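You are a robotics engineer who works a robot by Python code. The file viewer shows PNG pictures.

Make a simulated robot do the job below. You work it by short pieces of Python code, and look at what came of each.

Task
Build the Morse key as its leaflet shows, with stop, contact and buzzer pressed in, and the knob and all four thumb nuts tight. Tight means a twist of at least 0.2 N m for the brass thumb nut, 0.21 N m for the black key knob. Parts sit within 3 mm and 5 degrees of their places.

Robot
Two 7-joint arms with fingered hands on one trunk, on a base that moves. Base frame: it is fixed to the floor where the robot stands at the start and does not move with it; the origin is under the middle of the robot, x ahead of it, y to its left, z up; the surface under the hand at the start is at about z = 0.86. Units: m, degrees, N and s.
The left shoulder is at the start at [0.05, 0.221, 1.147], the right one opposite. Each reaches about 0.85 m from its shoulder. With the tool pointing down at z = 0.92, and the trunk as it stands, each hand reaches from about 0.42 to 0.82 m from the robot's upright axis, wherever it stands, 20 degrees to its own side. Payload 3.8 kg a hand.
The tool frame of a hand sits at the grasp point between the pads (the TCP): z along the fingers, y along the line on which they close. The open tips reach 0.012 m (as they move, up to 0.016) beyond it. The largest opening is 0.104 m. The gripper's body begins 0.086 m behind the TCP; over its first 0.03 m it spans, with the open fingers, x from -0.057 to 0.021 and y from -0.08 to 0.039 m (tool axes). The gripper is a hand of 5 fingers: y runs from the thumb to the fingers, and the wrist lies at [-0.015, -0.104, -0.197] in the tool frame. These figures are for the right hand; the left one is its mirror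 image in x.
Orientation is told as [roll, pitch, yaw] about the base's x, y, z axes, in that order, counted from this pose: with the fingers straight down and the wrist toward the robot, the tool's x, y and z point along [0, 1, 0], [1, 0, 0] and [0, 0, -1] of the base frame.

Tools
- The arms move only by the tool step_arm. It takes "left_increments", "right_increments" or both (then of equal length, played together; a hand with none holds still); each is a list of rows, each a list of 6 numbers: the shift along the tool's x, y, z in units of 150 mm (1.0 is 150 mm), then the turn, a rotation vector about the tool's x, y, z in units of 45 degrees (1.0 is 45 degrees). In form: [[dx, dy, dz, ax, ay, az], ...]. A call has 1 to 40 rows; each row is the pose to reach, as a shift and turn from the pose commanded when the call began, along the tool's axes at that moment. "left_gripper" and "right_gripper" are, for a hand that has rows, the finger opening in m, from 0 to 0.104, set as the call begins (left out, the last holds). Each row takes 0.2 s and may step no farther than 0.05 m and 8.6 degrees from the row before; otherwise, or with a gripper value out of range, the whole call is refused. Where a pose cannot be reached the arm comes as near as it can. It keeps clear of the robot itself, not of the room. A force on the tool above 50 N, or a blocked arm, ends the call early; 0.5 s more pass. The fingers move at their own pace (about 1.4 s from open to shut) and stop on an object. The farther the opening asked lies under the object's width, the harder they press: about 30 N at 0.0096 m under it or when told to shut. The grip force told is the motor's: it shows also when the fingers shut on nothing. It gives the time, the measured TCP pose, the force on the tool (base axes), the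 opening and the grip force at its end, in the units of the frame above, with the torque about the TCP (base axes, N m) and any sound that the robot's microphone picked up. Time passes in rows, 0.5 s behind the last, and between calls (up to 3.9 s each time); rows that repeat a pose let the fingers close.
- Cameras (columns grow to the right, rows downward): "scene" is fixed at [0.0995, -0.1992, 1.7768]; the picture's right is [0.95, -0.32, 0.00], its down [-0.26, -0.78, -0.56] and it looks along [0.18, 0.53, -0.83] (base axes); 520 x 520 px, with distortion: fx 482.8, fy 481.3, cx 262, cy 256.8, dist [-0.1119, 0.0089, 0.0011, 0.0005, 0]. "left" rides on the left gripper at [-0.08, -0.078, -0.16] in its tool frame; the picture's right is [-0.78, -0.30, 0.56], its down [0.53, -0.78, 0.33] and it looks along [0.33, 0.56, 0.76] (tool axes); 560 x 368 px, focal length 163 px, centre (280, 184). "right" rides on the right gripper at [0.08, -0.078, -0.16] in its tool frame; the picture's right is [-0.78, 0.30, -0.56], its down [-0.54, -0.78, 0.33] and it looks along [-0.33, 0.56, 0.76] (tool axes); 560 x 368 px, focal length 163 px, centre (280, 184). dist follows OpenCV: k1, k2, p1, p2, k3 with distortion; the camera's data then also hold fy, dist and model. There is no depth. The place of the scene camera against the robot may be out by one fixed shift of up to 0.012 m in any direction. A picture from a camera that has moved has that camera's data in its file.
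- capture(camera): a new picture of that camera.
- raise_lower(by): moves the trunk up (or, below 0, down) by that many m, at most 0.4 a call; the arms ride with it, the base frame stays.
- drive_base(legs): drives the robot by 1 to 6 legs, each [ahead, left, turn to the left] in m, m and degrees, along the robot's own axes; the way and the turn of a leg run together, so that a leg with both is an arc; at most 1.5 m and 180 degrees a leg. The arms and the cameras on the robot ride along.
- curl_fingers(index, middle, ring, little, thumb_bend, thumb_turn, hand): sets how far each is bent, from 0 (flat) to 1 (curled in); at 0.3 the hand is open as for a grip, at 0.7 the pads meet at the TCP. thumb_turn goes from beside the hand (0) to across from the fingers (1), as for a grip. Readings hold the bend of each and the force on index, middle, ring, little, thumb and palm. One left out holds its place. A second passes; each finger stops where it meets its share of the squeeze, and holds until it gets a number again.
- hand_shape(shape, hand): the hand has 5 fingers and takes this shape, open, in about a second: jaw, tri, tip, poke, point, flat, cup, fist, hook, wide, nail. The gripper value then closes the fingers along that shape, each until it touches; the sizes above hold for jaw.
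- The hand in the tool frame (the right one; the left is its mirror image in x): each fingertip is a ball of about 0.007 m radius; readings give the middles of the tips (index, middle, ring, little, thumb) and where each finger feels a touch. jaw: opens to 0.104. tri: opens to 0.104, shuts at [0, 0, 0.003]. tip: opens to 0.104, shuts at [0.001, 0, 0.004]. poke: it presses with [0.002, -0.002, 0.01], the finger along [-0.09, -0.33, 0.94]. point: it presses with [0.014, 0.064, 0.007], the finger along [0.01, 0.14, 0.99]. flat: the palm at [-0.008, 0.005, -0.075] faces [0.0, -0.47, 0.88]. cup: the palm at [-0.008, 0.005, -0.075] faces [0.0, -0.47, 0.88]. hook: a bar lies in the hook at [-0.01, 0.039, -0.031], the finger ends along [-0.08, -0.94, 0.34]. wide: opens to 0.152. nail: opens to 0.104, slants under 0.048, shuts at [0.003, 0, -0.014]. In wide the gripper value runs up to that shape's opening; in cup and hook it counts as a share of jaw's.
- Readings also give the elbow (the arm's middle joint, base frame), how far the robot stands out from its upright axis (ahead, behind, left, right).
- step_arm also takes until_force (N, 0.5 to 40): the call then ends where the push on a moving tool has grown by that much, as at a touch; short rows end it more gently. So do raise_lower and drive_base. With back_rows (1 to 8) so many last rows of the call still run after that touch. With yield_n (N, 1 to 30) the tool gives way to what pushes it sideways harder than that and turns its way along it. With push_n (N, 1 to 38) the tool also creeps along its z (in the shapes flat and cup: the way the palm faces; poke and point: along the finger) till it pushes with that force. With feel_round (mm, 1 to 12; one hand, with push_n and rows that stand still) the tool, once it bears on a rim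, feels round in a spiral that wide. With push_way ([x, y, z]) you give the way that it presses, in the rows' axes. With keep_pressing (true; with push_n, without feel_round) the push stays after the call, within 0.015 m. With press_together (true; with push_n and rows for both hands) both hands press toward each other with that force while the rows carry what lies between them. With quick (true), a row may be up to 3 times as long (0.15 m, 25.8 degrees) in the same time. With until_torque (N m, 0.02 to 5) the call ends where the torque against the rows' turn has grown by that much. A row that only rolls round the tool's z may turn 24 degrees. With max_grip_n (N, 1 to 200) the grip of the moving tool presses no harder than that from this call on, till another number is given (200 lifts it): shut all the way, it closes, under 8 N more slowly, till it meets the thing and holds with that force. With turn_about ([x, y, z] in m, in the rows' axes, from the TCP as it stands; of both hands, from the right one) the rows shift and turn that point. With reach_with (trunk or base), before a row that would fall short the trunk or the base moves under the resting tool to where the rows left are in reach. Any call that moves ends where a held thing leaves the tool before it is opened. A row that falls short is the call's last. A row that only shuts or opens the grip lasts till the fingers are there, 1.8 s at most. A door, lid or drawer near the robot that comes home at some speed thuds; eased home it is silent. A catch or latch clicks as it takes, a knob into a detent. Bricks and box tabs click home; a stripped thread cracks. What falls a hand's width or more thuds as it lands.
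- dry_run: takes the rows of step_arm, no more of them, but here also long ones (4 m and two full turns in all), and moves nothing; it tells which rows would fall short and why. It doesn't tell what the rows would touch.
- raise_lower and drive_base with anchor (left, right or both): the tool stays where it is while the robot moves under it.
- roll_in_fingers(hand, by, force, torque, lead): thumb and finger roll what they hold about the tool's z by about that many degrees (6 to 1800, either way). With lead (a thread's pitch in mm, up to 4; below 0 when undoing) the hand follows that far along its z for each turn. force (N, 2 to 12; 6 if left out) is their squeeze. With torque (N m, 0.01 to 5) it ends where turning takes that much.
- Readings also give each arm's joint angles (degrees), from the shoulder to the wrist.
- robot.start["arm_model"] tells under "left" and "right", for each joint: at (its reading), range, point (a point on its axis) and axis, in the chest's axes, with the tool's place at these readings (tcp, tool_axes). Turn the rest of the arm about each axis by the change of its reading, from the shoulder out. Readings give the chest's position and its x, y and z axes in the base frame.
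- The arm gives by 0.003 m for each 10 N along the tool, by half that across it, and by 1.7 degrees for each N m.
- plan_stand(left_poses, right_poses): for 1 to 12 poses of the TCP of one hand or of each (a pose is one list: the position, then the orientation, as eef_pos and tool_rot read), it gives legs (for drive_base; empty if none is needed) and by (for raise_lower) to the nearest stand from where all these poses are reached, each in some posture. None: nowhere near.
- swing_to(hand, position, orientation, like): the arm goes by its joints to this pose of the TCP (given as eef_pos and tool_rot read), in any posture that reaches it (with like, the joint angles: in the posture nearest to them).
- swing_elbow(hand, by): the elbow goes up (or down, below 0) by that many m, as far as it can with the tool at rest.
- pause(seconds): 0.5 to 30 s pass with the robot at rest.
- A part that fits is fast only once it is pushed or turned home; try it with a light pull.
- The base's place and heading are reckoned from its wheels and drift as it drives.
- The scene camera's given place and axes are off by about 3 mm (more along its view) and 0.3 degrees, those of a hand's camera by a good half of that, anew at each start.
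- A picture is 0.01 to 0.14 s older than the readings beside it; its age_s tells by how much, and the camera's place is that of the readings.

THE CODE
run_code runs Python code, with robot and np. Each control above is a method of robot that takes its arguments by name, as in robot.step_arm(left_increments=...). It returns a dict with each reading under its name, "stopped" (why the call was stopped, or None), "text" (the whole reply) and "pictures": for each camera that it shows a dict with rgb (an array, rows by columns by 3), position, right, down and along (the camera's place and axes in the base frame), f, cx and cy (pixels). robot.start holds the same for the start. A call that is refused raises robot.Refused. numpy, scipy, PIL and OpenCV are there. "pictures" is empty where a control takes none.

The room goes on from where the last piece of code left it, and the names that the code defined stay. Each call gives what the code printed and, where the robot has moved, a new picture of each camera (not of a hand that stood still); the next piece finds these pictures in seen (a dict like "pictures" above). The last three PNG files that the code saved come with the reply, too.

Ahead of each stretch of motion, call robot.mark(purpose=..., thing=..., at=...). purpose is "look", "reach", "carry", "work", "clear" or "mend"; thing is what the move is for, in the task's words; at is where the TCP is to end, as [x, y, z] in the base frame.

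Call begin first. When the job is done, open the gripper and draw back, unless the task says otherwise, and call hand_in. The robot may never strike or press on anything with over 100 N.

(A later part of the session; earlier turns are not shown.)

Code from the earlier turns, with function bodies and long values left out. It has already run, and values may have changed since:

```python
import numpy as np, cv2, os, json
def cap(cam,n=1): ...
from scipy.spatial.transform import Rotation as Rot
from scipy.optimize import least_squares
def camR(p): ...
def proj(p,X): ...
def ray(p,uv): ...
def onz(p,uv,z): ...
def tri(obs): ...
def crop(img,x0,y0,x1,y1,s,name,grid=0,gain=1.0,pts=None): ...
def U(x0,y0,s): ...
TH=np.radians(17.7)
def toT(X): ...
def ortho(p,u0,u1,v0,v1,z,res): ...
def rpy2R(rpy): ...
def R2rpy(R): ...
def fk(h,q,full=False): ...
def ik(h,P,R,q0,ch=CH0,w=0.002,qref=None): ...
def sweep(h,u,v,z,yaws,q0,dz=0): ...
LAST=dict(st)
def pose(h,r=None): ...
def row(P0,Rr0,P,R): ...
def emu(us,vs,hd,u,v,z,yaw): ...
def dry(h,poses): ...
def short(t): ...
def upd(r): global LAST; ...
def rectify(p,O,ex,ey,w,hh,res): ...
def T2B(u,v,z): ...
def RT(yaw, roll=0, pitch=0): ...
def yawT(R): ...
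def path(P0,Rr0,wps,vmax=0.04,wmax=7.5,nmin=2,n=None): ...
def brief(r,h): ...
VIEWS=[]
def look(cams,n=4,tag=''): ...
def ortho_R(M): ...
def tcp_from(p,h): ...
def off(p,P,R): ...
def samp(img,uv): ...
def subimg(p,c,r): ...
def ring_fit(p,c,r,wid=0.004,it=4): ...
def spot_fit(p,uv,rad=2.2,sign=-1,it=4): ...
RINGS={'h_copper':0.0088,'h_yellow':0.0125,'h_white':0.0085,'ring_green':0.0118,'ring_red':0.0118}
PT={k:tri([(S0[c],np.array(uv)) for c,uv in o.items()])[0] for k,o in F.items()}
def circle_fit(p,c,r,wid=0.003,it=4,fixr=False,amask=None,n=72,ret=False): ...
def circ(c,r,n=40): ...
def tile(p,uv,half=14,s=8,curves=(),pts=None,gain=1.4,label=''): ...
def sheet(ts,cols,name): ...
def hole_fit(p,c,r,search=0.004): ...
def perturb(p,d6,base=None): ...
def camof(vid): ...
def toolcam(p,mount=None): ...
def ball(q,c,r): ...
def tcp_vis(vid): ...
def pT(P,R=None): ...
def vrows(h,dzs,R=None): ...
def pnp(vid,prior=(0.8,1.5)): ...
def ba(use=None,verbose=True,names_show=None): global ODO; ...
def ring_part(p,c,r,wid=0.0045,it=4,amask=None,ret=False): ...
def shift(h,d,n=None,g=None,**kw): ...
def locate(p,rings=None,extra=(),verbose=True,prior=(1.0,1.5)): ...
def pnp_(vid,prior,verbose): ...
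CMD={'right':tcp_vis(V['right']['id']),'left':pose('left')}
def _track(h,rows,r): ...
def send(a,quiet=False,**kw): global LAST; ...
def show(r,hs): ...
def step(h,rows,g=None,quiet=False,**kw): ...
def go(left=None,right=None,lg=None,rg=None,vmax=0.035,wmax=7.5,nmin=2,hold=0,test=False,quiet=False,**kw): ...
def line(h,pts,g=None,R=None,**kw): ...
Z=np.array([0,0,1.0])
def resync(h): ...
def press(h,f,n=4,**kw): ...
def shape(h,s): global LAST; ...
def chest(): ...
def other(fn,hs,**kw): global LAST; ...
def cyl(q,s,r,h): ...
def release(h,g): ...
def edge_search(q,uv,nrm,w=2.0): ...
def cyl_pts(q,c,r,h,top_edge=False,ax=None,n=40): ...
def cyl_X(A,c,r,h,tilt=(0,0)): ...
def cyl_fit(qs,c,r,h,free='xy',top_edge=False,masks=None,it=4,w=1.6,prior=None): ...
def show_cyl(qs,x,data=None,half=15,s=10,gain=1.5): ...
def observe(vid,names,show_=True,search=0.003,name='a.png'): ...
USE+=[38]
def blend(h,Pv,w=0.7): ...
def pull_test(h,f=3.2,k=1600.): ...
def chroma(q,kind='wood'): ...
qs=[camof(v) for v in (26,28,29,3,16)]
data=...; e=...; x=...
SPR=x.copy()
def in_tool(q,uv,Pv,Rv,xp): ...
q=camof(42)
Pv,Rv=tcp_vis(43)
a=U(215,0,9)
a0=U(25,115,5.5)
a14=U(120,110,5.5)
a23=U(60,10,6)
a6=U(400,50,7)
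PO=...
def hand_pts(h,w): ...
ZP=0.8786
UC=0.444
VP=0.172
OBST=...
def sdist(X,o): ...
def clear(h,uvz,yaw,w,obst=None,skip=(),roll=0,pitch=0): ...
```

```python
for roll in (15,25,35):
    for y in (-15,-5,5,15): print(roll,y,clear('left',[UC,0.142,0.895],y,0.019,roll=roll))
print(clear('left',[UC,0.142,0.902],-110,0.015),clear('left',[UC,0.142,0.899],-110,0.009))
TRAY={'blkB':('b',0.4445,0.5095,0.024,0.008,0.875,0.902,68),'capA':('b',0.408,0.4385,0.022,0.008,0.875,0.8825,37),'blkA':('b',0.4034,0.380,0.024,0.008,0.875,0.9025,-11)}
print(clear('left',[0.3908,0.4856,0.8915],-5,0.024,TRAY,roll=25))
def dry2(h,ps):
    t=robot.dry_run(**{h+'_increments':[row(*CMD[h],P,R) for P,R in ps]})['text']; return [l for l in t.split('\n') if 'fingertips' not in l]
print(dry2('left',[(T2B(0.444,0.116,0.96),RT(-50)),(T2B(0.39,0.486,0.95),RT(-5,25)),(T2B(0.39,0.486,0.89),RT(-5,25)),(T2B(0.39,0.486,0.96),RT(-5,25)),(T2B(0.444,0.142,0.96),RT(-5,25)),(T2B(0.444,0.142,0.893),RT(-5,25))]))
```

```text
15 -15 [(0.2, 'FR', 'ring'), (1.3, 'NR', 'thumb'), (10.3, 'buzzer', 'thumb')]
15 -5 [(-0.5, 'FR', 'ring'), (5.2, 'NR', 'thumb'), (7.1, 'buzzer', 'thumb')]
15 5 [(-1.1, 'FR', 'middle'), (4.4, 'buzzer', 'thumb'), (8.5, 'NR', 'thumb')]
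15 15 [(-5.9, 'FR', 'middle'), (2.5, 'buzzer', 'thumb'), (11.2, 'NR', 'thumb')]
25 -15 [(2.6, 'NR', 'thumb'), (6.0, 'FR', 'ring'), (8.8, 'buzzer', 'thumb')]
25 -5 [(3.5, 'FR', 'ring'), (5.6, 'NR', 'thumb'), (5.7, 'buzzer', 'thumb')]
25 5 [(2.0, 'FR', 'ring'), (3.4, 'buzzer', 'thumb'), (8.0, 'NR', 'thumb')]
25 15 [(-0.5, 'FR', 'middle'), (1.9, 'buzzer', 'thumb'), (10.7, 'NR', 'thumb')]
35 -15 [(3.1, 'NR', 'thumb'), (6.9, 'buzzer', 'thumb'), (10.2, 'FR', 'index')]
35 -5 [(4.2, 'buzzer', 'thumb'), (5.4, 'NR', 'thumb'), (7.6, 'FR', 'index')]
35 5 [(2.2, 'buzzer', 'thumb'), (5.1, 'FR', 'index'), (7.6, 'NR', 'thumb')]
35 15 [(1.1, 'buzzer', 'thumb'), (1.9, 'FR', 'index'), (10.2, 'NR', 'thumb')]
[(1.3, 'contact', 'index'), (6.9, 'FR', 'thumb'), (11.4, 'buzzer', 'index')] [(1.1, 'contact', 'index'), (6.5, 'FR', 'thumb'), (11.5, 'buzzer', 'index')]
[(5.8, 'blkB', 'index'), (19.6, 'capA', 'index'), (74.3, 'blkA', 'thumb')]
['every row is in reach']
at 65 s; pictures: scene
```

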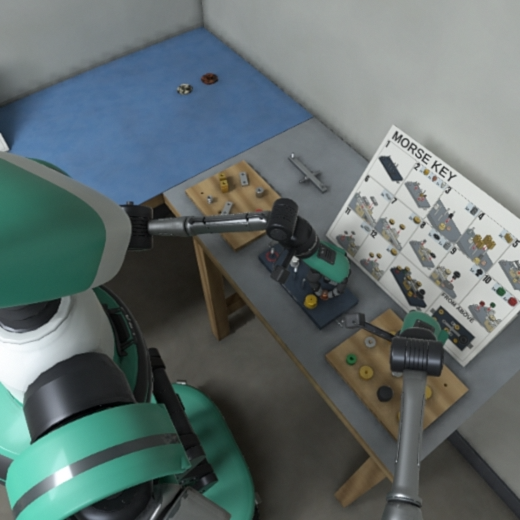

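```python
robot.mark(purpose='clear',thing='contact',at=(pose('left')[0]+Z*0.05).tolist())
r=release('left',0.022)
Rs=RT(-10,30); tipoff=np.array([-0.0005,0,0.0035])
g=np.r_[SPR[:2],SPR[2]-0.006]-Rs@tipoff
robot.mark(purpose='reach',thing='spring',at=g.tolist())
P,R=CMD['left']
wp=[(P+Z*0.085,R),(g+Z*0.085,RT(-12,28)),(g+Z*0.03,Rs)]
go(left=wp,test=True)
r=go(left=wp,hold=1,vmax=0.035)
print('elbow',pT(np.array(LAST['left_elbow'])))
V=look(['left','right'],tag='above spring')
ql=locate(V['left'],['ring_green','ring_red'],extra=['red','blkA1','blkA2','capA1','capA2','weight','capB1','capB2'])
qr=locate(V['right'],['ring_red','ring_green'],extra=['buzzP','nutA','nutB','nutD','washA'])
x,data,e=cyl_fit([chroma(ql)],SPR[:3],SPR[3],SPR[4],'xy',w=2.0); print(pT(x[:3]),pT(SPR[:3]))
Pv,Rv=tcp_vis(V['left']['id']); print(pT(Pv,Rv),pT(*CMD['left']))
sheet(show_cyl([ql],x,data,half=20,s=14)+[tile(qr,proj(qr,PT['h_copper']+Z*0.005)[0],28,10)],2,'a.png')
```

```text
left uvz=[0.4444 0.1149 0.8929] rot=[ -0.2   0.  -50. ] F=[0.2, 0.4, -0.2] Tq=[0.03, 0.04, -0.02] w=0.0232 grip=0.1 ff=[0.0, 0.1, 0.1, 0.0, 0.0, 0.0] q= [32, 20, -36, 101, 35, -74, -1]
   t 66.3 stopped: None {'left_mean force': [-0.86, -0.3, -0.74], 'right_mean force': [-0.08, -0.03, 0.16]} []
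   meas-cmd mm [ 1.6 -0.5 -1.1]
15 rows: ['every row is in reach']
left uvz=[0.3889 0.485  0.9207] rot=[30.   0.2 -9.9] F=[0.0, -0.8, 0.0] Tq=[0.0, -0.01, -0.01] w=0.0232 grip=0.0 ff=[0.1, 0.1, 0.1, 0.0, 0.0, 0.0] q= [-17, 54, 5, 134, 12, -79, 21]
   t 69.8 stopped: None {} []
   meas-cmd mm [-1.7  0.7  0.2]
elbow [0.0034, 0.6109, 1.061]
pnp 48 left [ 1.3  0.2 -0.8  0.3  1.2  0.5] {'red': 0.24, 'blkA1': 0.04, 'blkA2': 0.32, 'capA1': 0.25, 'capA2': 0.12, 'weight': 0.32, 'capB1': 0.11, 'capB2': 0.18}
pnp 49 right [ 0.7 -0.8  1.2 -0.1 -0.1  0.1] {'ring_red': 0.09, 'ring_green': 0.07, 'buzzP': 0.04, 'nutA': 0.16, 'nutB': 0.1, 'nutD': 0.05, 'washA': 0.08}
[0.3895, 0.4837, 0.8932] [0.3908, 0.4856, 0.8932]
([0.3889, 0.485, 0.9212], [30.0, 0.17, -9.89]) ([0.3906, 0.4843, 0.9205], [30.0, 0.0, -10.0])
at 70 s; pictures: scene, left, a.png
```

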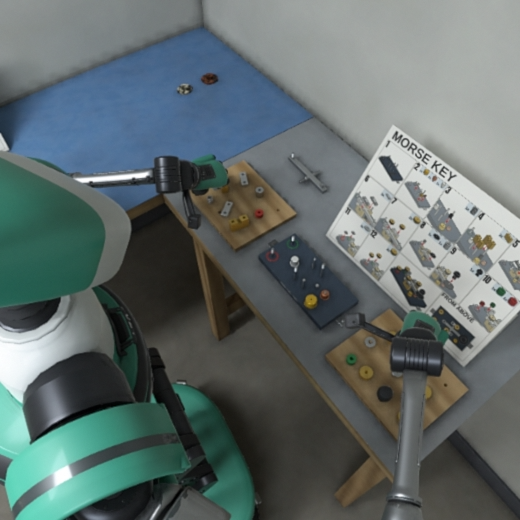

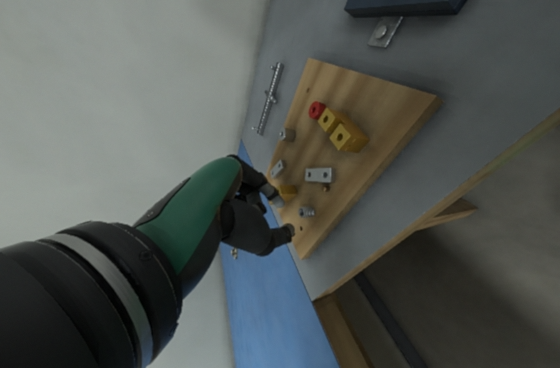

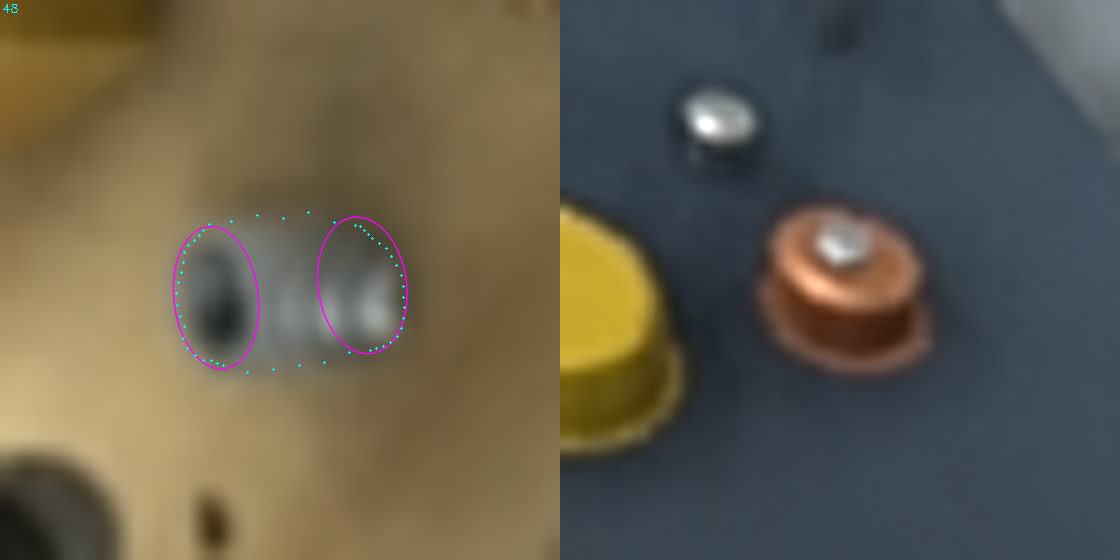

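```python
USE+=[48,42]; ba(names_show=['red','blkA1','h_copper','h_white'])
qs=[camof(v) for v in (26,28,29,3,16,48)]
x,data,e=cyl_fit([chroma(q) for q in qs],SPR[:3]-Z*0.0005,SPR[3],SPR[4],'xyzrh',prior=[.004,.004,.005,.001,.005,1,1],it=6,w=1.6); print(pT(x[:3]),x[3:5],e)
SPR=x.copy(); sheet(show_cyl(qs,x,data),3,'a.png')
Pv,Rv=tcp_vis(48); blend('left',Pv,0.6)
g=np.r_[SPR[:2],SPR[2]-0.006]-Rs@tipoff
def descend(h,t,g=None,hold=1,**kw):
    P=CMD[h][0]; n=max(3,int(np.ceil(np.linalg.norm(t-P)/0.007))); f=(1-np.cos(np.pi*np.arange(1,n+1)/n))/2; fl=np.minimum(1,f*2.2)
    return line(h,[P+(t-P)*np.array([a,a,b]) for a,b in zip(fl,f)]+[t]*hold,g,**kw)
r=descend('left',g)
V=look(['left'],tag='at spring'); ql=locate(V['left'],[],extra=['red','blkA1','blkA2','capA1','capA2','weight','capB1','capB2'])
Pv,Rv=tcp_vis(V['left']['id']); print(pT(Pv,Rv),np.round(Rv.T@(SPR[:3]-Z*0.006-Pv),4))
sheet(show_cyl([ql],SPR,half=22,s=12),1,'b.png')
```

```text
cost 133.9 n 415 extra [[0.0], [-0.2]]
{'left': [2.0, -0.1, 0.1, 0.4, 1.2, 1.9], 'right': [0.5, 0.1, -7.3, -2.2, -2.8, -2.8], 'scene': [-4.0, -6.0, 0.9, -2.0, -0.0, -2.3]} [ 2.1 -2.9  1.6]
42 left rms 0.18 [ 0.9  0.9 -0.1  0.7  1.   0.4] []
red [0.462  0.38   0.8864]; blkA1 [0.3892 0.3826 0.9024]; h_copper [0.4437 0.1156 0.8787]; h_white [0.4439 0.2197 0.8787]; 
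[0.3908, 0.4857, 0.8922] [0.0064426  0.01695337] 0.21931135914656963
left uvz=[0.3899 0.4836 0.8886] rot=[30.   0.2 -9.9] F=[-0.3, 0.6, -0.1] Tq=[-0.01, 0.02, 0.04] w=0.0232 grip=0.0 ff=[0.0, 0.1, 0.1, 0.0, 0.0, 0.1] q= [-17, 53, 1, 130, 7, -75, 22]
   t 71.1 stopped: None {} []
   meas-cmd mm [-0.7 -0.8 -0.9]
pnp 50 left [ 0.9  0.8 -1.6 -0.   0.9 -0.9] {'red': 0.33, 'blkA1': 0.08, 'blkA2': 0.22, 'capA1': 0.03, 'capA2': 0.26, 'weight': 1.07, 'capB1': 0.17, 'capB2': 1.26}
([0.3904, 0.4836, 0.8898], [30.01, 0.18, -9.9]) [0.     0.     0.0042]
at 71 s; pictures: scene, left, a.png, b.png
```

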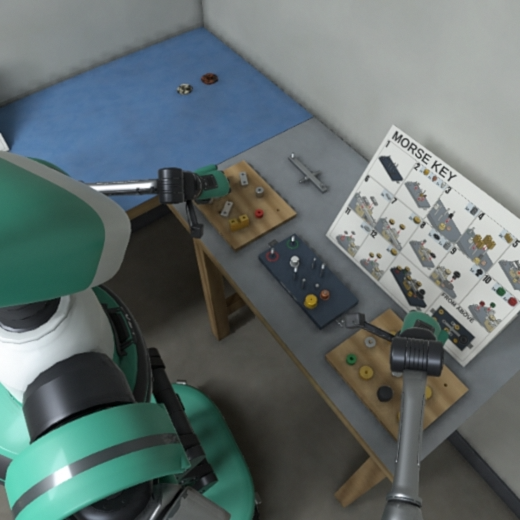

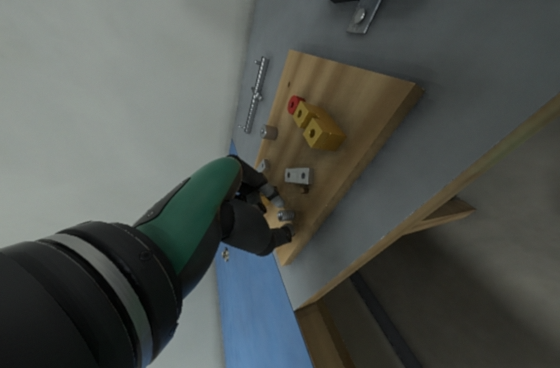

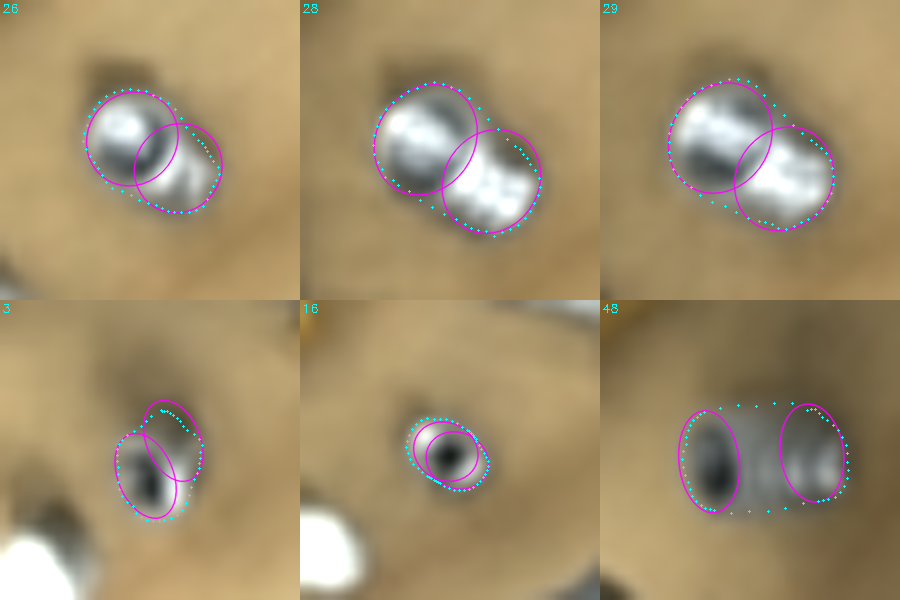

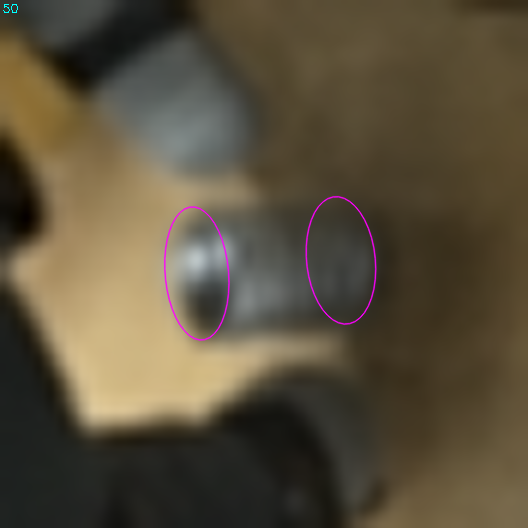

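```python
r=step('left',[[0]*6],g=0.0,max_grip_n=12); print(r['left_fingertips'])
V=look(['left'],tag='grip spring'); ql=locate(V['left'],[],extra=['red','blkA1','blkA2','capA1','capA2','capB1'])
Pv,Rv=tcp_vis(V['left']['id']); SPR[2]=0.8912; SPR[3]=0.006; SPR[4]=0.016
print(pT(Pv,Rv),np.round(Rv.T@(SPR[:3]-Z*0.005-Pv),4))
sheet(show_cyl([camof(50),ql],SPR,half=20,s=12)+[tile(q,proj(q,SPR[:3]-Z*0.008)[0],20,12,gain=2) for q in (camof(50),ql)],2,'b.png')
```

```text
left uvz=[0.3898 0.4836 0.8885] rot=[30.   0.2 -9.9] F=[-0.4, -0.4, 0.8] Tq=[-0.02, 0.03, 0.02] w=0.0117 grip=12.0 ff=[8.2, 0.1, 0.1, 0.0, 8.0, 0.0] q= [-17, 53, 1, 130, 7, -75, 22]
   t 72.2 stopped: None {'left_mean force': [0.01, 0.11, -0.31], 'left_touch': [[-0.0001, 0.0059, 0.0039], None, None, None, [0.0007, -0.008, 0.0034]], 'right_mean force': [0.22, -0.02, 0.14]} []
   meas-cmd mm [-0.8 -0.8 -1. ]
[[-0.0006, 0.0097, 0.0034], [0.0094, -0.0027, -0.0487], [0.025, -0.0069, -0.0583], [0.0361, -0.0082, -0.0644], [-0.0001, -0.0137, 0.0041]]
pnp 51 left [ 0.9  0.8 -1.5 -0.1  0.7 -0.6] {'red': 0.3, 'blkA1': 0.04, 'blkA2': 0.33, 'capA1': 0.03, 'capA2': 0.25, 'capB1': 0.12}
([0.3904, 0.4836, 0.8898], [30.0, 0.19, -9.91]) [0.     0.0001 0.0041]
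at 72 s; pictures: scene, left, b.png
```

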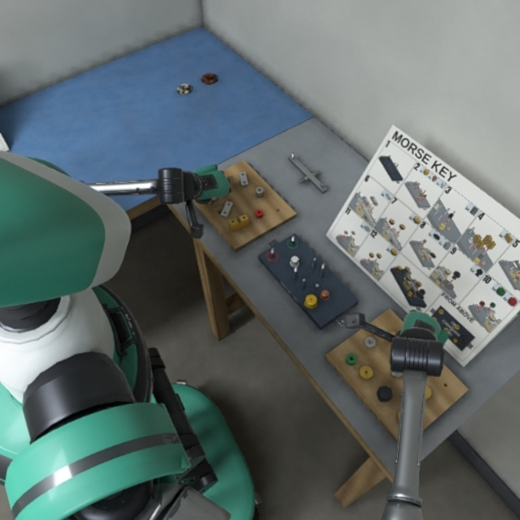

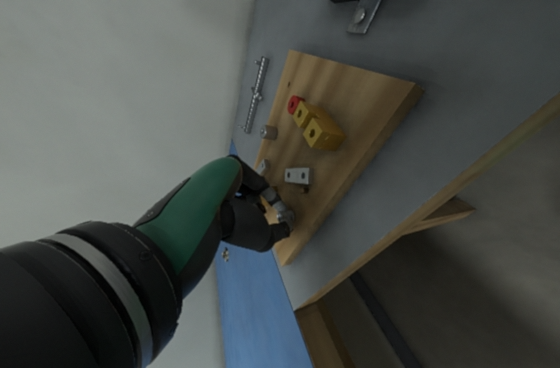

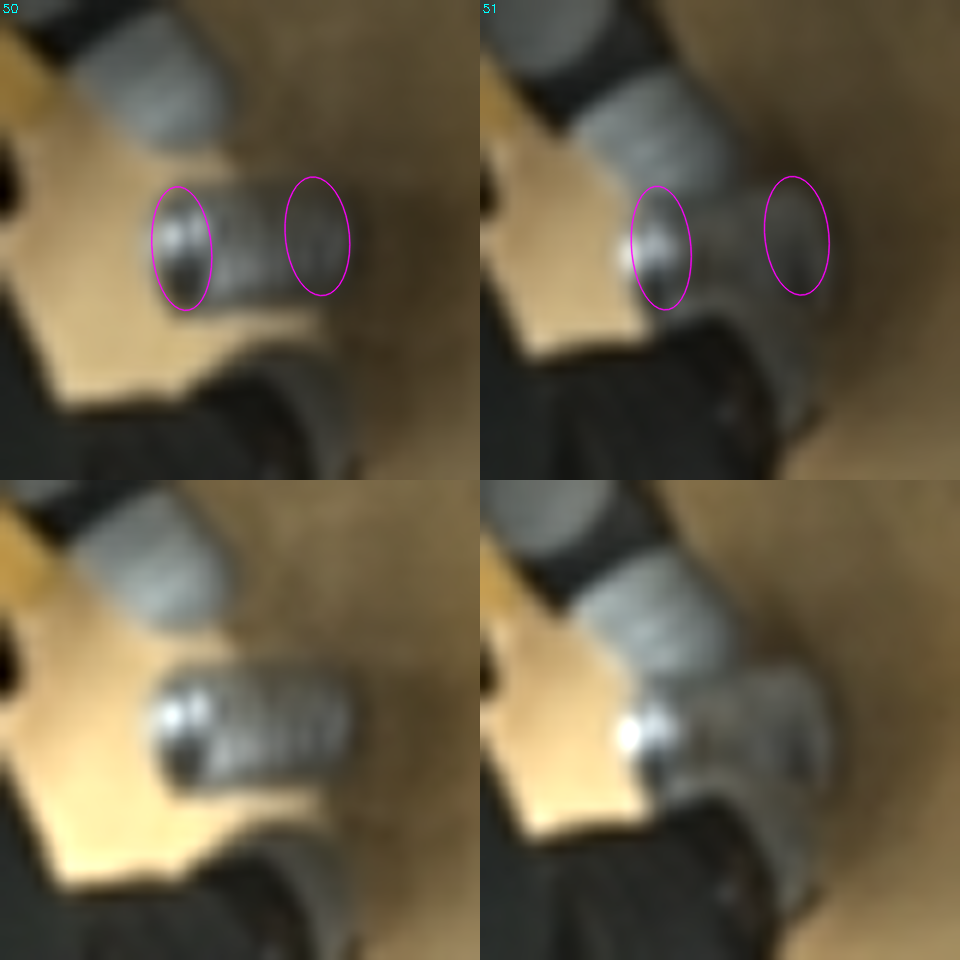

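```python
HSp=Rv.T@(SPR[:3]-Pv)+np.array([0,-0.001,0]); blend('left',Pv)
AX=Rv.T@Z
Rg=RT(-7,30); pin=T2B(0.4438,0.1417,ZP); end=pin+Z*0.016-Rg@HSp
robot.mark(purpose='carry',thing='spring',at=end.tolist())
P0=CMD['left'][0]; hov=end+Z*0.014
wp=[(P0+Z*0.04,Rs),(P0+Z*0.085,Rs),(hov+Z*0.07,Rg),(hov+Z*0.035,Rg),(hov,Rg)]
go(left=wp,test=True)
r=go(left=wp,hold=2,vmax=0.03)
print('elbow',pT(np.array(LAST['left_elbow'])))
V=look(['left','right'],tag='spring over pin')
qr=locate(V['right'],['ring_red','ring_green'],extra=['buzzP','nutA','nutB','nutD','washA'])
ql=locate(V['left'],['ring_red'],extra=['buzzP'])
Pv,Rv=tcp_vis(V['left']['id']); s=Pv+Rv@HSp; print(pT(Pv,Rv),pT(s),pT(pin))
x=np.r_[s,SPR[3:]]
sheet(show_cyl([ql,qr],x,half=24,s=10)+[tile(q,proj(q,s-Z*0.008)[0],24,10,cyl(q,pin+Z*0.0085,0.003,0.0085),gain=1.8) for q in (ql,qr)],2,'a.png')
```

```text
17 rows: ['every row is in reach']
left uvz=[0.4436 0.1394 0.9028] rot=[30.   0.1 -6.8] F=[-0.7, -0.8, -0.2] Tq=[0.0, -0.02, -0.03] w=0.0090 grip=5.9 ff=[4.1, 0.1, 0.0, 0.0, 3.9, 0.0] q= [39, 6, -54, 94, -15, -105, 35]
   t 76.7 stopped: None {'left_mean force': [-0.24, 0.09, -0.63], 'left_touch': [[0.0018, 0.0061, 0.0052], None, None, None, [0.0023, -0.0068, 0.0039]], 'right_mean force': [-0.09, -0.13, 0.14]} []
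   meas-cmd mm [-0.9 -0.1 -4.4]
elbow [0.1882, 0.3542, 0.9996]
pnp 53 right [ 0.7 -0.7  1.2 -0.1  0.2  0.4] {'buzzP': 0.12, 'nutA': 0.08, 'nutB': 0.09, 'nutD': 0.06, 'washA': 0.08}
pnp 52 left [ 1.5  0.9  0.2 -0.6  1.9  0.1] {'buzzP': 0.06}
([0.4446, 0.1395, 0.9039], [30.04, 0.05, -6.8]) [0.444, 0.1417, 0.9054] [0.4438, 0.1417, 0.8786]
at 77 s; pictures: scene, left, a.png
```

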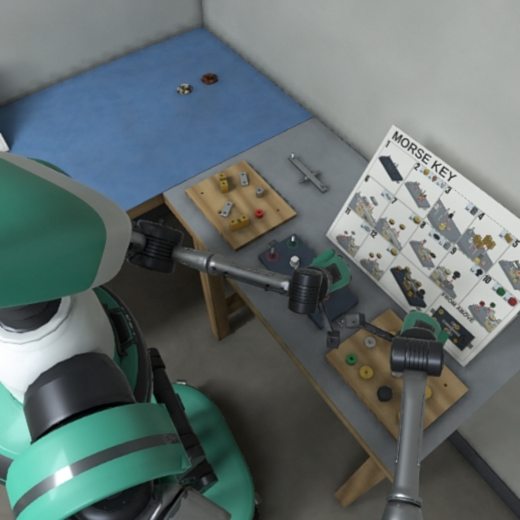

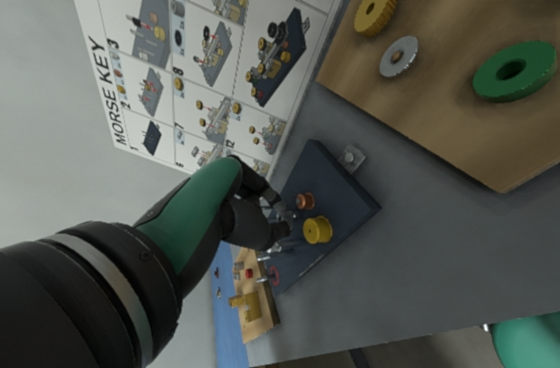

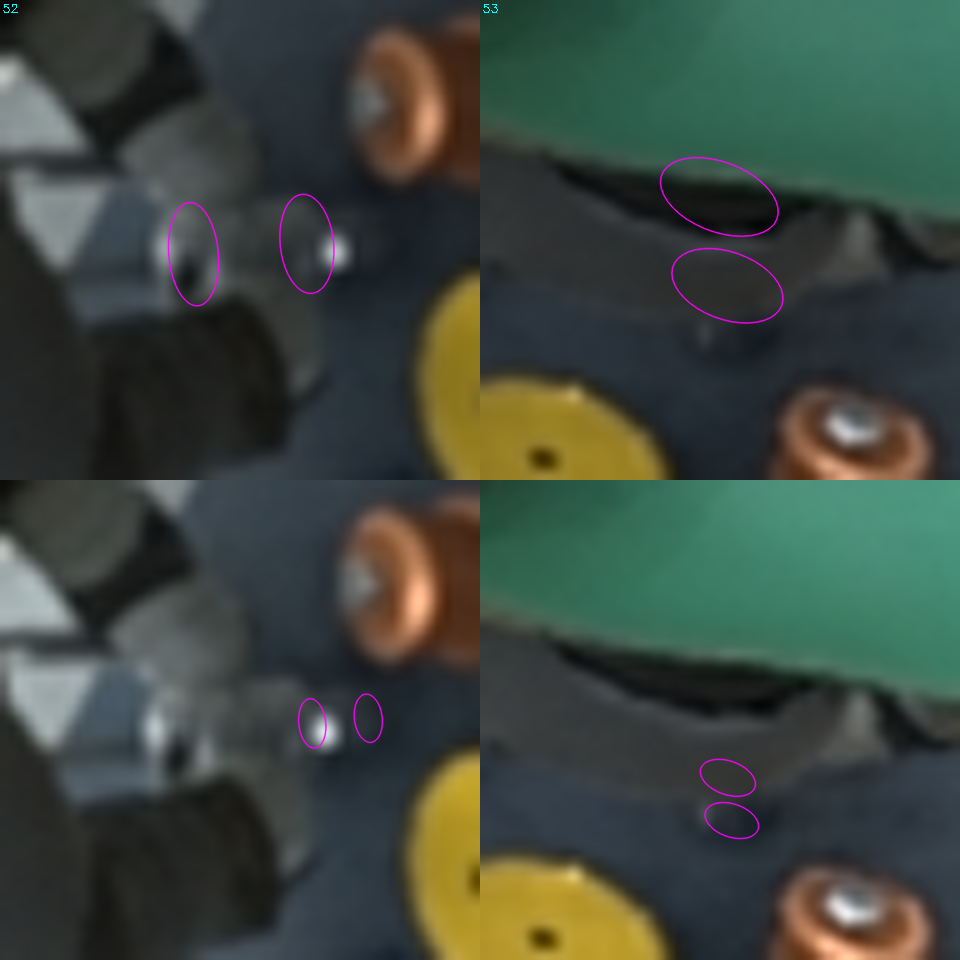

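```python
p=VIEWS[52]; p['rgb']=(p['rgb']*4+cap('left',12)['rgb']*12)/16
ql=locate(p,['ring_red'],extra=['buzzP','green','washA','nutA'])
observe(52,['buzzP','green','washA','nutA'],True,0.002,'b.png')
def gam(q,g=0.6):
    p=dict(q); p['rgb']=255*(np.clip(q['rgb'],0,255)/255.)**g; return p
Pv,Rv=tcp_vis(52); s=Pv+Rv@HSp; print(pT(Pv,Rv),pT(s))
ts=[tile(gam(camof(v)),(286,214),16,15,gain=1.4,label=str(v)) for v in (50,51,52)]
q=gam(ql)
ts+=[tile(q,(286,214),16,15,cyl(q,s+Rv@np.array([dx,0,dz]),0.006,0.016)+cyl(q,pin+Z*0.0085,0.003,0.0085),gain=1.4,label=str((dx,dz))) for dx,dz in [(0,0),(0.001,0.0005),(0.002,0.001)]]
sheet(ts,3,'a.png')
```

```text
pnp 52 left [ 1.5  1.  -0.  -0.2  1.9  0.3] {'buzzP': 0.11, 'green': 0.05, 'washA': 0.51}
([0.4445, 0.1394, 0.904], [30.04, 0.04, -6.83]) [0.4439, 0.1416, 0.9055]
at 77 s; pictures: b.png, a.png
```

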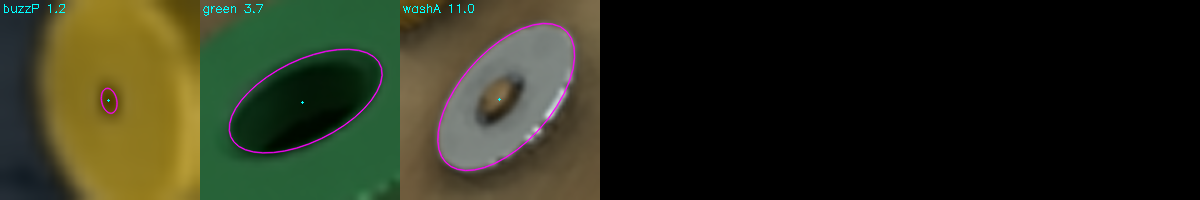

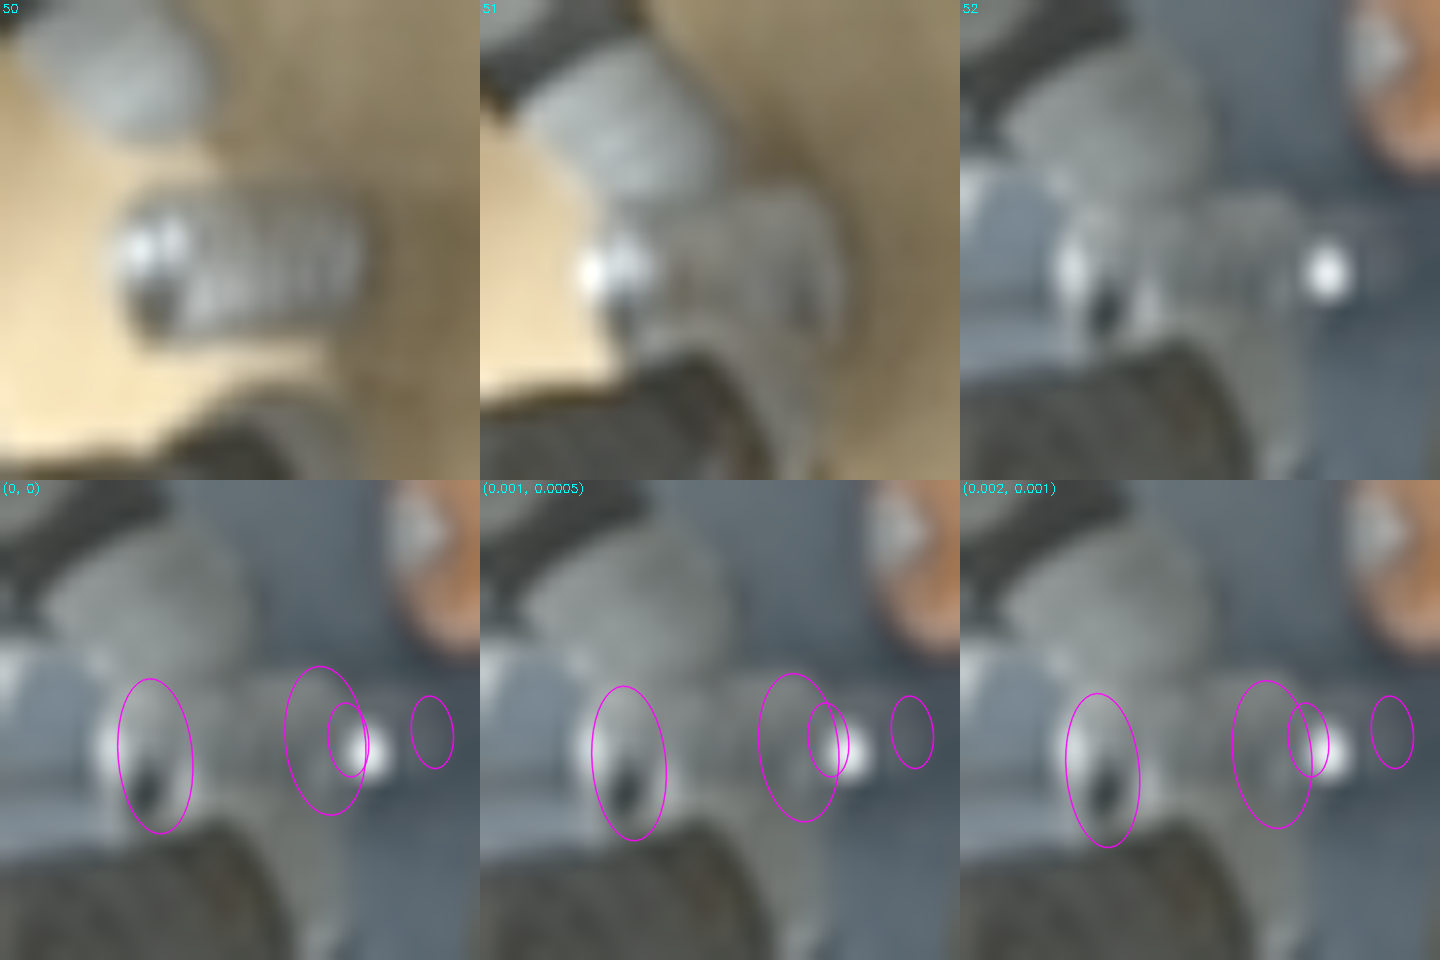

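```python
HSp2=HSp+np.array([0.002,0,0.001]); s=Pv+Rv@HSp2
CMD['left']=(Pv,CMD['left'][1]); P=Pv+np.r_[(pin-s)[:2],0]; dz=s[2]-(ZP+0.016)
print(pT(s),dz)
r=line('left',[P,P-Z*0.001]+[P-Z*(0.001+0.002*i) for i in range(1,6)]+[P-Z*(dz+0.001)],until_force=1.5)
V=look(['left','right'],n=8,tag='spring on pin')
ql=locate(V['left'],['ring_red'],extra=['buzzP','green','washA','nutA'])
Pv,Rv=tcp_vis(V['left']['id']); s=Pv+Rv@HSp2; print(pT(Pv,Rv),pT(s),pT(pin))
q=gam(ql)
sheet([tile(q,(286,214),18,15,gain=1.4),tile(q,(286,214),18,15,cyl(q,pin+Z*0.016,0.006,0.016),gain=1.4)],2,'a.png')
```

```text
[0.4441, 0.1438, 0.9056] 0.01100311738091686
left uvz=[0.4437 0.1376 0.8943] rot=[30.   0.1 -6.8] F=[0.3, 0.0, -0.2] Tq=[0.02, -0.02, -0.01] w=0.0091 grip=5.2 ff=[3.9, 0.0, 0.1, 0.1, 4.0, 0.0] q= [39, 6, -54, 93, -15, -104, 35]
   t 78.6 stopped: None {'left_touch': [[0.0007, 0.0067, 0.0041], None, None, None, [0.0026, -0.0075, 0.0034]]} []
   meas-cmd mm [-0.5  0.3  2.3]
pnp 54 left [ 1.1  0.8 -1.2 -0.4  0.8 -0.4] {'buzzP': 0.06, 'green': 0.04, 'washA': 0.43}
([0.4444, 0.1371, 0.8942], [30.03, 0.09, -6.86]) [0.4441, 0.1415, 0.8958] [0.4438, 0.1417, 0.8786]
at 79 s; pictures: scene, left, a.png
```

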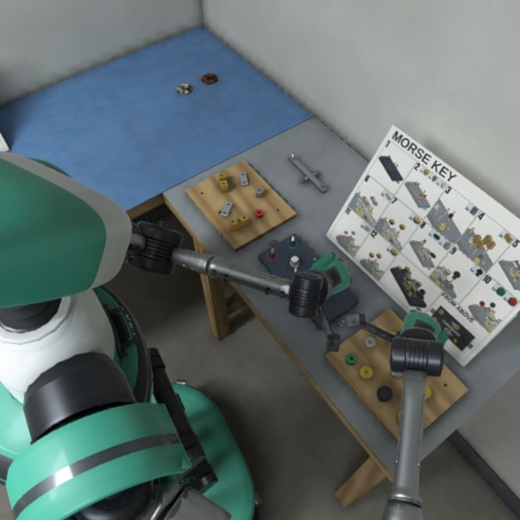

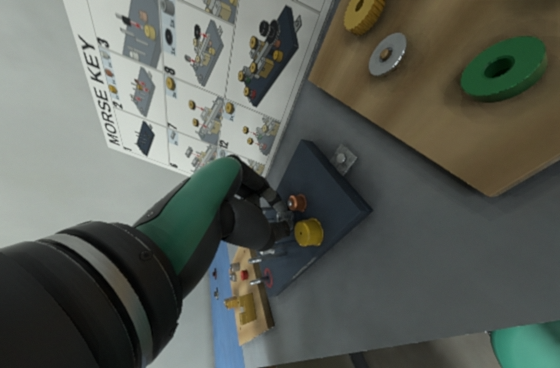

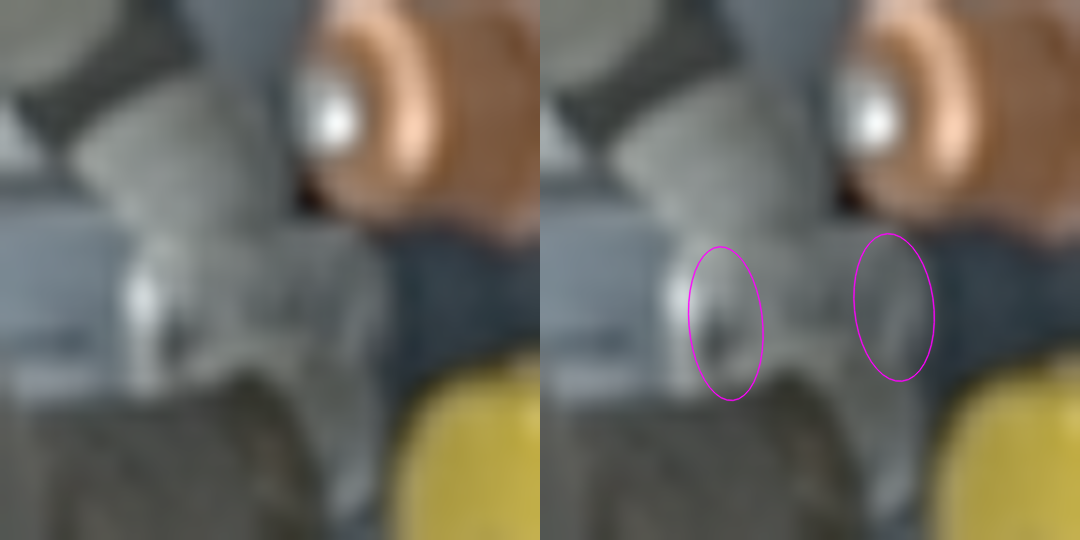

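```python
def box_pts(L,W,H,slot=0,holes=(),hr=0.003,step_=0.003):
    """edge samples of a box (origin: middle of the top face; x along its length): point, tangent, normals of the two faces"""
    out=[]
    def seg(a,b,n1,n2):
        a,b=np.array(a,float),np.array(b,float); l=np.linalg.norm(b-a); n=max(2,int(l/step_))
        for t in (np.arange(n)+0.5)/n*0.86+0.07: out.append(np.r_[a+t*(b-a),(b-a)/l,n1,n2])
    l,w=L/2,W/2; up=[0,0,1]; dn=[0,0,-1]
    for s in (-1,1):
        if slot:
            for e in (-1,1):
                seg([e*slot/2,s*w,0],[e*l,s*w,0],up,[0,s,0])
            seg([s*slot/2,-w,0],[s*slot/2,w,0],up,up)
        else: seg([-l,s*w,0],[l,s*w,0],up,[0,s,0])
        seg([s*l,-w,0],[s*l,w,0],up,[s,0,0])
        seg([-l,s*w,-H],[l,s*w,-H],dn,[0,s,0]); seg([s*l,-w,-H],[s*l,w,-H],dn,[s,0,0])
        if H>0.008:
            for e in (-1,1): seg([s*l,e*w,0],[s*l,e*w,-H],[s,0,0],[0,e,0])
    for hx in holes:
        for a in np.linspace(0,2*np.pi,10,endpoint=False): out.append(np.r_[hx+hr*np.cos(a),hr*np.sin(a),0,-np.sin(a),np.cos(a),0,up,up])
    return np.array(out)
def bR(x): return Rot.from_euler('z',x[3]+TH).as_matrix()@Rot.from_rotvec([x[4],x[5],0]).as_matrix()
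def occl(q,X,hands):
    """True where a point is hidden by a hand (hands: list of (side,P,R,w))"""
    hid=np.zeros(len(X),bool)
    for h,P,R,w in hands:
        S,_=hand_pts(h,w); C=P+S[:,:3]@R.T; o=q['position']; D=X-o; l=np.linalg.norm(D,axis=1); D=D/l[:,None]
        t=(C-o)@D.T; d2=((C-o)**2).sum(1)[:,None]-t**2
        hid|=((d2<(S[:,3:4]+0.0012)**2)&(t<l[None,:]+0.002)&(t>0)).any(0)
    return hid
def box_fit(qs,x,free,model,hands=(),it=4,w=1.6,prior=None,hide=None):
    """x: top centre (3), heading from the bench's u axis, two tilts (rad), then shape numbers"""
    x=np.array(x,float); x00=x.copy(); ix=list(free); sp=np.r_[0.003,0.003,0.002,0.08,0.06,0.06,np.full(len(x)-6,0.002)] if prior is None else np.array(prior)
    n0=len(model(x))
    for i in range(it):
        data=[]; M=model(x); R=bR(x); X=x[:3]+M[:,:3]@R.T
        for q in qs:
            v=q['position']-X; v/=np.linalg.norm(v,axis=1,keepdims=True)
            f1=(M[:,6:9]@R.T*v).sum(1); f2=(M[:,9:12]@R.T*v).sum(1)
            vis=(np.maximum(f1,f2)>0.05)&~occl(q,X,hands); uv=proj(q,X)
            vis&=(uv[:,0]>4)&(uv[:,0]<q['rgb'].shape[1]-5)&(uv[:,1]>4)&(uv[:,1]<q['rgb'].shape[0]-5)
            if hide is not None: vis&=~hide(q,X)
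            if vis.sum()<3: data.append((q,vis,np.zeros((0,2)),np.zeros((0,2)),np.zeros(0))); continue
            t=proj(q,X+1e-4*M[:,3:6]@R.T)-uv; t/=np.linalg.norm(t,axis=1,keepdims=True); nrm=np.c_[t[:,1],-t[:,0]][vis]; uv=uv[vis]
            dd,g=edge_search(q,uv,nrm,w if i<it-1 else w*0.7); wt=np.clip(g/max(np.percentile(g,55),1e-6),0,1)
            data.append((q,vis,uv+dd[:,None]*nrm,nrm,wt))
        xs=x.copy()
        def f(y):
            z=x.copy(); z[ix]=y*1e-3; M=model(z,xs); X=z[:3]+M[:,:3]@bR(z).T
            return np.r_[np.concatenate([((proj(q,X[vis])-e)*n).sum(1)*wt/0.25 for q,vis,e,n,wt in data if len(wt)]),((z-x00)/sp)[ix]]
        s=least_squares(f,x[ix]*1e3,loss='cauchy',f_scale=1.0); x[ix]=s.x*1e-3
    return x,data,np.median(abs(s.fun))*0.25
def scaled(fn):
    """model whose sample count is set by xs, while its points follow x"""
    def m(x,xs=None):
        if xs is None: return fn(x)
        M0=fn(xs); out=M0.copy()
        for j in range(6,len(x)):
            if x[j]!=xs[j]:
                y=xs.copy(); y[j]+=1e-7; M1=fn(y)
                if len(M1)==len(M0): out[:,:3]+=(M1[:,:3]-M0[:,:3])/1e-7*(x[j]-xs[j])
        return out
    return m
blk_model=scaled(lambda x:box_pts(x[6],x[7],x[8],x[9],(-0.014,0.014)))
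def show_box(qs,x,model,data=None,size=400,gain=1.4,pad=1.2,hands=()):
    ts=[]; M=model(x); R=bR(x); X=x[:3]+M[:,:3]@R.T
    for i,q in enumerate(qs):
        v=q['position']-X; vis=np.maximum((M[:,6:9]@R.T*v).sum(1),(M[:,9:12]@R.T*v).sum(1))>0
        uv=proj(q,X); c=(uv.min(0)+uv.max(0))/2; hf=int(np.abs(uv-c).max()*pad)+3
        T=M[:,3:6]@R.T*0.0009; cv=[proj(q,[a-t,a+t]) for a,t in zip(X[vis],T[vis])]
        ts.append(tile(q,c,hf,size/2/hf,cv,None,gain=gain,label=str(q['id'])))
    return ts
def init_box(a,b):
    A,B=PT[a],PT[b]; d=toT(B-A)[0]; return np.r_[(A+B)/2,np.arctan2(d[1],d[0]),0,0]
def pB(x): return pT(x[:3]),np.round(np.degrees(x[3:6]),1).tolist(),np.round(x[6:]*1000,1).tolist()
qs=[camof(v) for v in (38,26,28,14,48,3)]
xA,data,e=box_fit(qs,np.r_[init_box('blkA1','blkA2'),0.044,0.015,0.027,0.008],[0,1,2,3,6,7,8,9],blk_model,it=6,w=2.2); print(pB(xA),e)
sheet(show_box(qs,xA,blk_model,data),3,'a.png')
qs=[camof(v) for v in (3,16,2,26)]
xB,data,e=box_fit(qs,np.r_[init_box('blkB1','blkB2')[:2],xA[2],init_box('blkB1','blkB2')[3:],xA[6:]],[0,1,3],blk_model,it=6,w=2); print(pB(xB),e)
sheet(show_box(qs,xB,blk_model,data,300),4,'b.png')
```

```text
([0.4033, 0.3799, 0.9021], [-11.1, 0.0, 0.0], [44.3, 15.9, 27.3, 8.3]) 0.11831432402803627
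([0.4447, 0.5083, 0.9021], [66.9, 0.0, 0.0], [44.3, 15.9, 27.3, 8.3]) 0.15010903762438943
at 79 s; pictures: a.png, b.png
```

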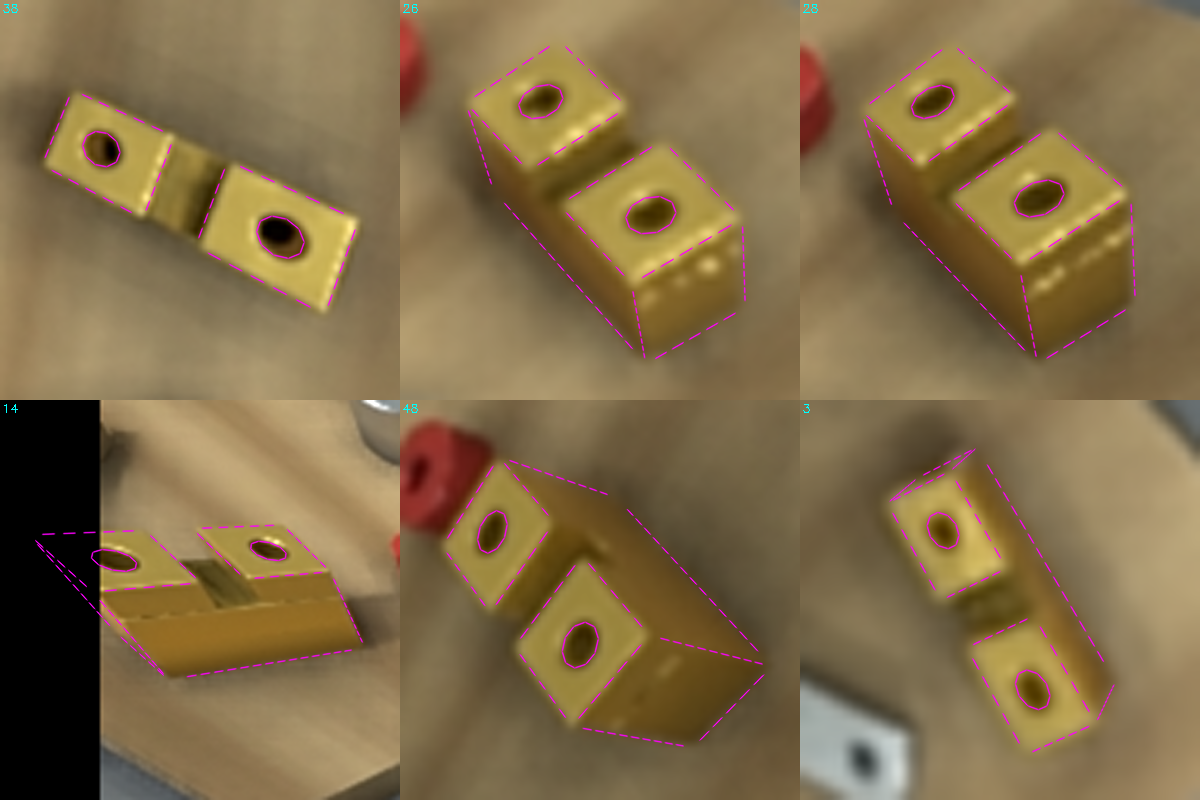

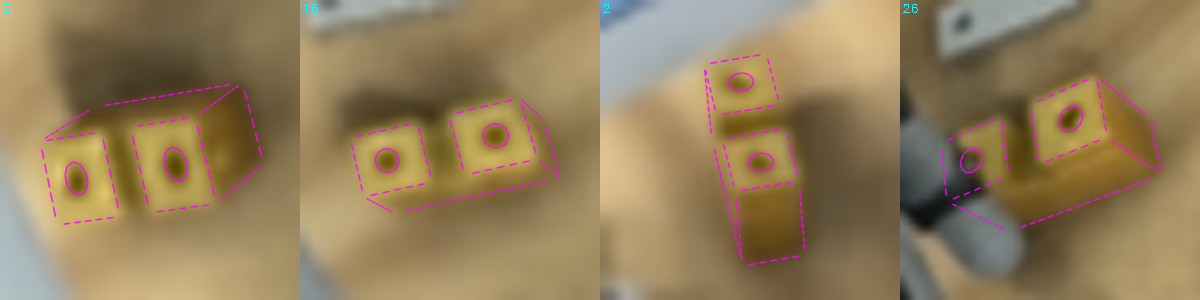

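```python
OBST['spring']=('c',0.4438,0.1417,0.006,ZP,ZP+0.016)
for u in (0.470,0.418):
    for roll in (0,10,20,25):
        print(u,roll,clear('left',[u-0.0035*np.sin(np.radians(roll)),VP,0.9032],-90,0.052,roll=roll))
TRAY={'blkB':('b',0.4447,0.5083,0.022,0.008,0.875,0.902,67),'capA':('b',0.408,0.4385,0.022,0.008,0.875,0.8825,37),'red':('c',0.462,0.380,0.010,0.875,0.8865),'weight':('c',0.5005,0.4315,0.010,0.875,0.894),'capB':('b',0.498,0.496,0.022,0.008,0.875,0.8825,64)}
print(clear('left',[0.4033,0.3799,0.8996],-11,0.058,TRAY,roll=20))
print(dry2('left',[(T2B(0.444,0.14,0.96),RT(-7,30)),(T2B(0.403,0.38,0.95),RT(-11,20)),(T2B(0.403,0.38,0.899),RT(-11,20)),(T2B(0.403,0.38,0.97),RT(-11,20)),(T2B(0.47,0.172,0.97),RT(-90,20)),(T2B(0.47,0.172,0.9),RT(-90,20)),(T2B(0.47,0.172,0.97),RT(-90,20)),(T2B(0.445,0.508,0.95),RT(-113,20)),(T2B(0.445,0.508,0.899),RT(-113,20)),(T2B(0.445,0.508,0.97),RT(-113,20)),(T2B(0.418,0.172,0.97),RT(-90,20)),(T2B(0.418,0.172,0.9),RT(-90,20))]))
```

```text
0.47 0 [(1.7, 'FR', 'middle'), (8.5, 'FL', 'thumb'), (13.4, 'spring', 'index')]
0.47 10 [(-1.3, 'FR', 'middle'), (8.5, 'FL', 'thumb'), (13.5, 'spring', 'index')]
0.47 20 [(-1.2, 'FR', 'middle'), (8.5, 'FL', 'thumb'), (13.6, 'spring', 'index')]
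0.47 25 [(-1.1, 'FR', 'middle'), (8.5, 'FL', 'thumb'), (13.5, 'stop', 'thumb')]
0.418 0 [(2.6, 'buzzer', 'index'), (8.0, 'NL', 'middle'), (9.0, 'NR', 'index')]
0.418 10 [(2.5, 'buzzer', 'index'), (6.2, 'NL', 'middle'), (9.0, 'NR', 'index')]
0.418 20 [(2.5, 'buzzer', 'index'), (6.0, 'NL', 'middle'), (9.0, 'NR', 'index')]
0.418 25 [(2.5, 'buzzer', 'index'), (6.7, 'NL', 'middle'), (9.0, 'NR', 'index')]
[(9.1, 'red', 'index'), (35.3, 'capA', 'thumb'), (65.5, 'weight', 'index')]
['every row is in reach']
at 79 s; pictures: scene
```

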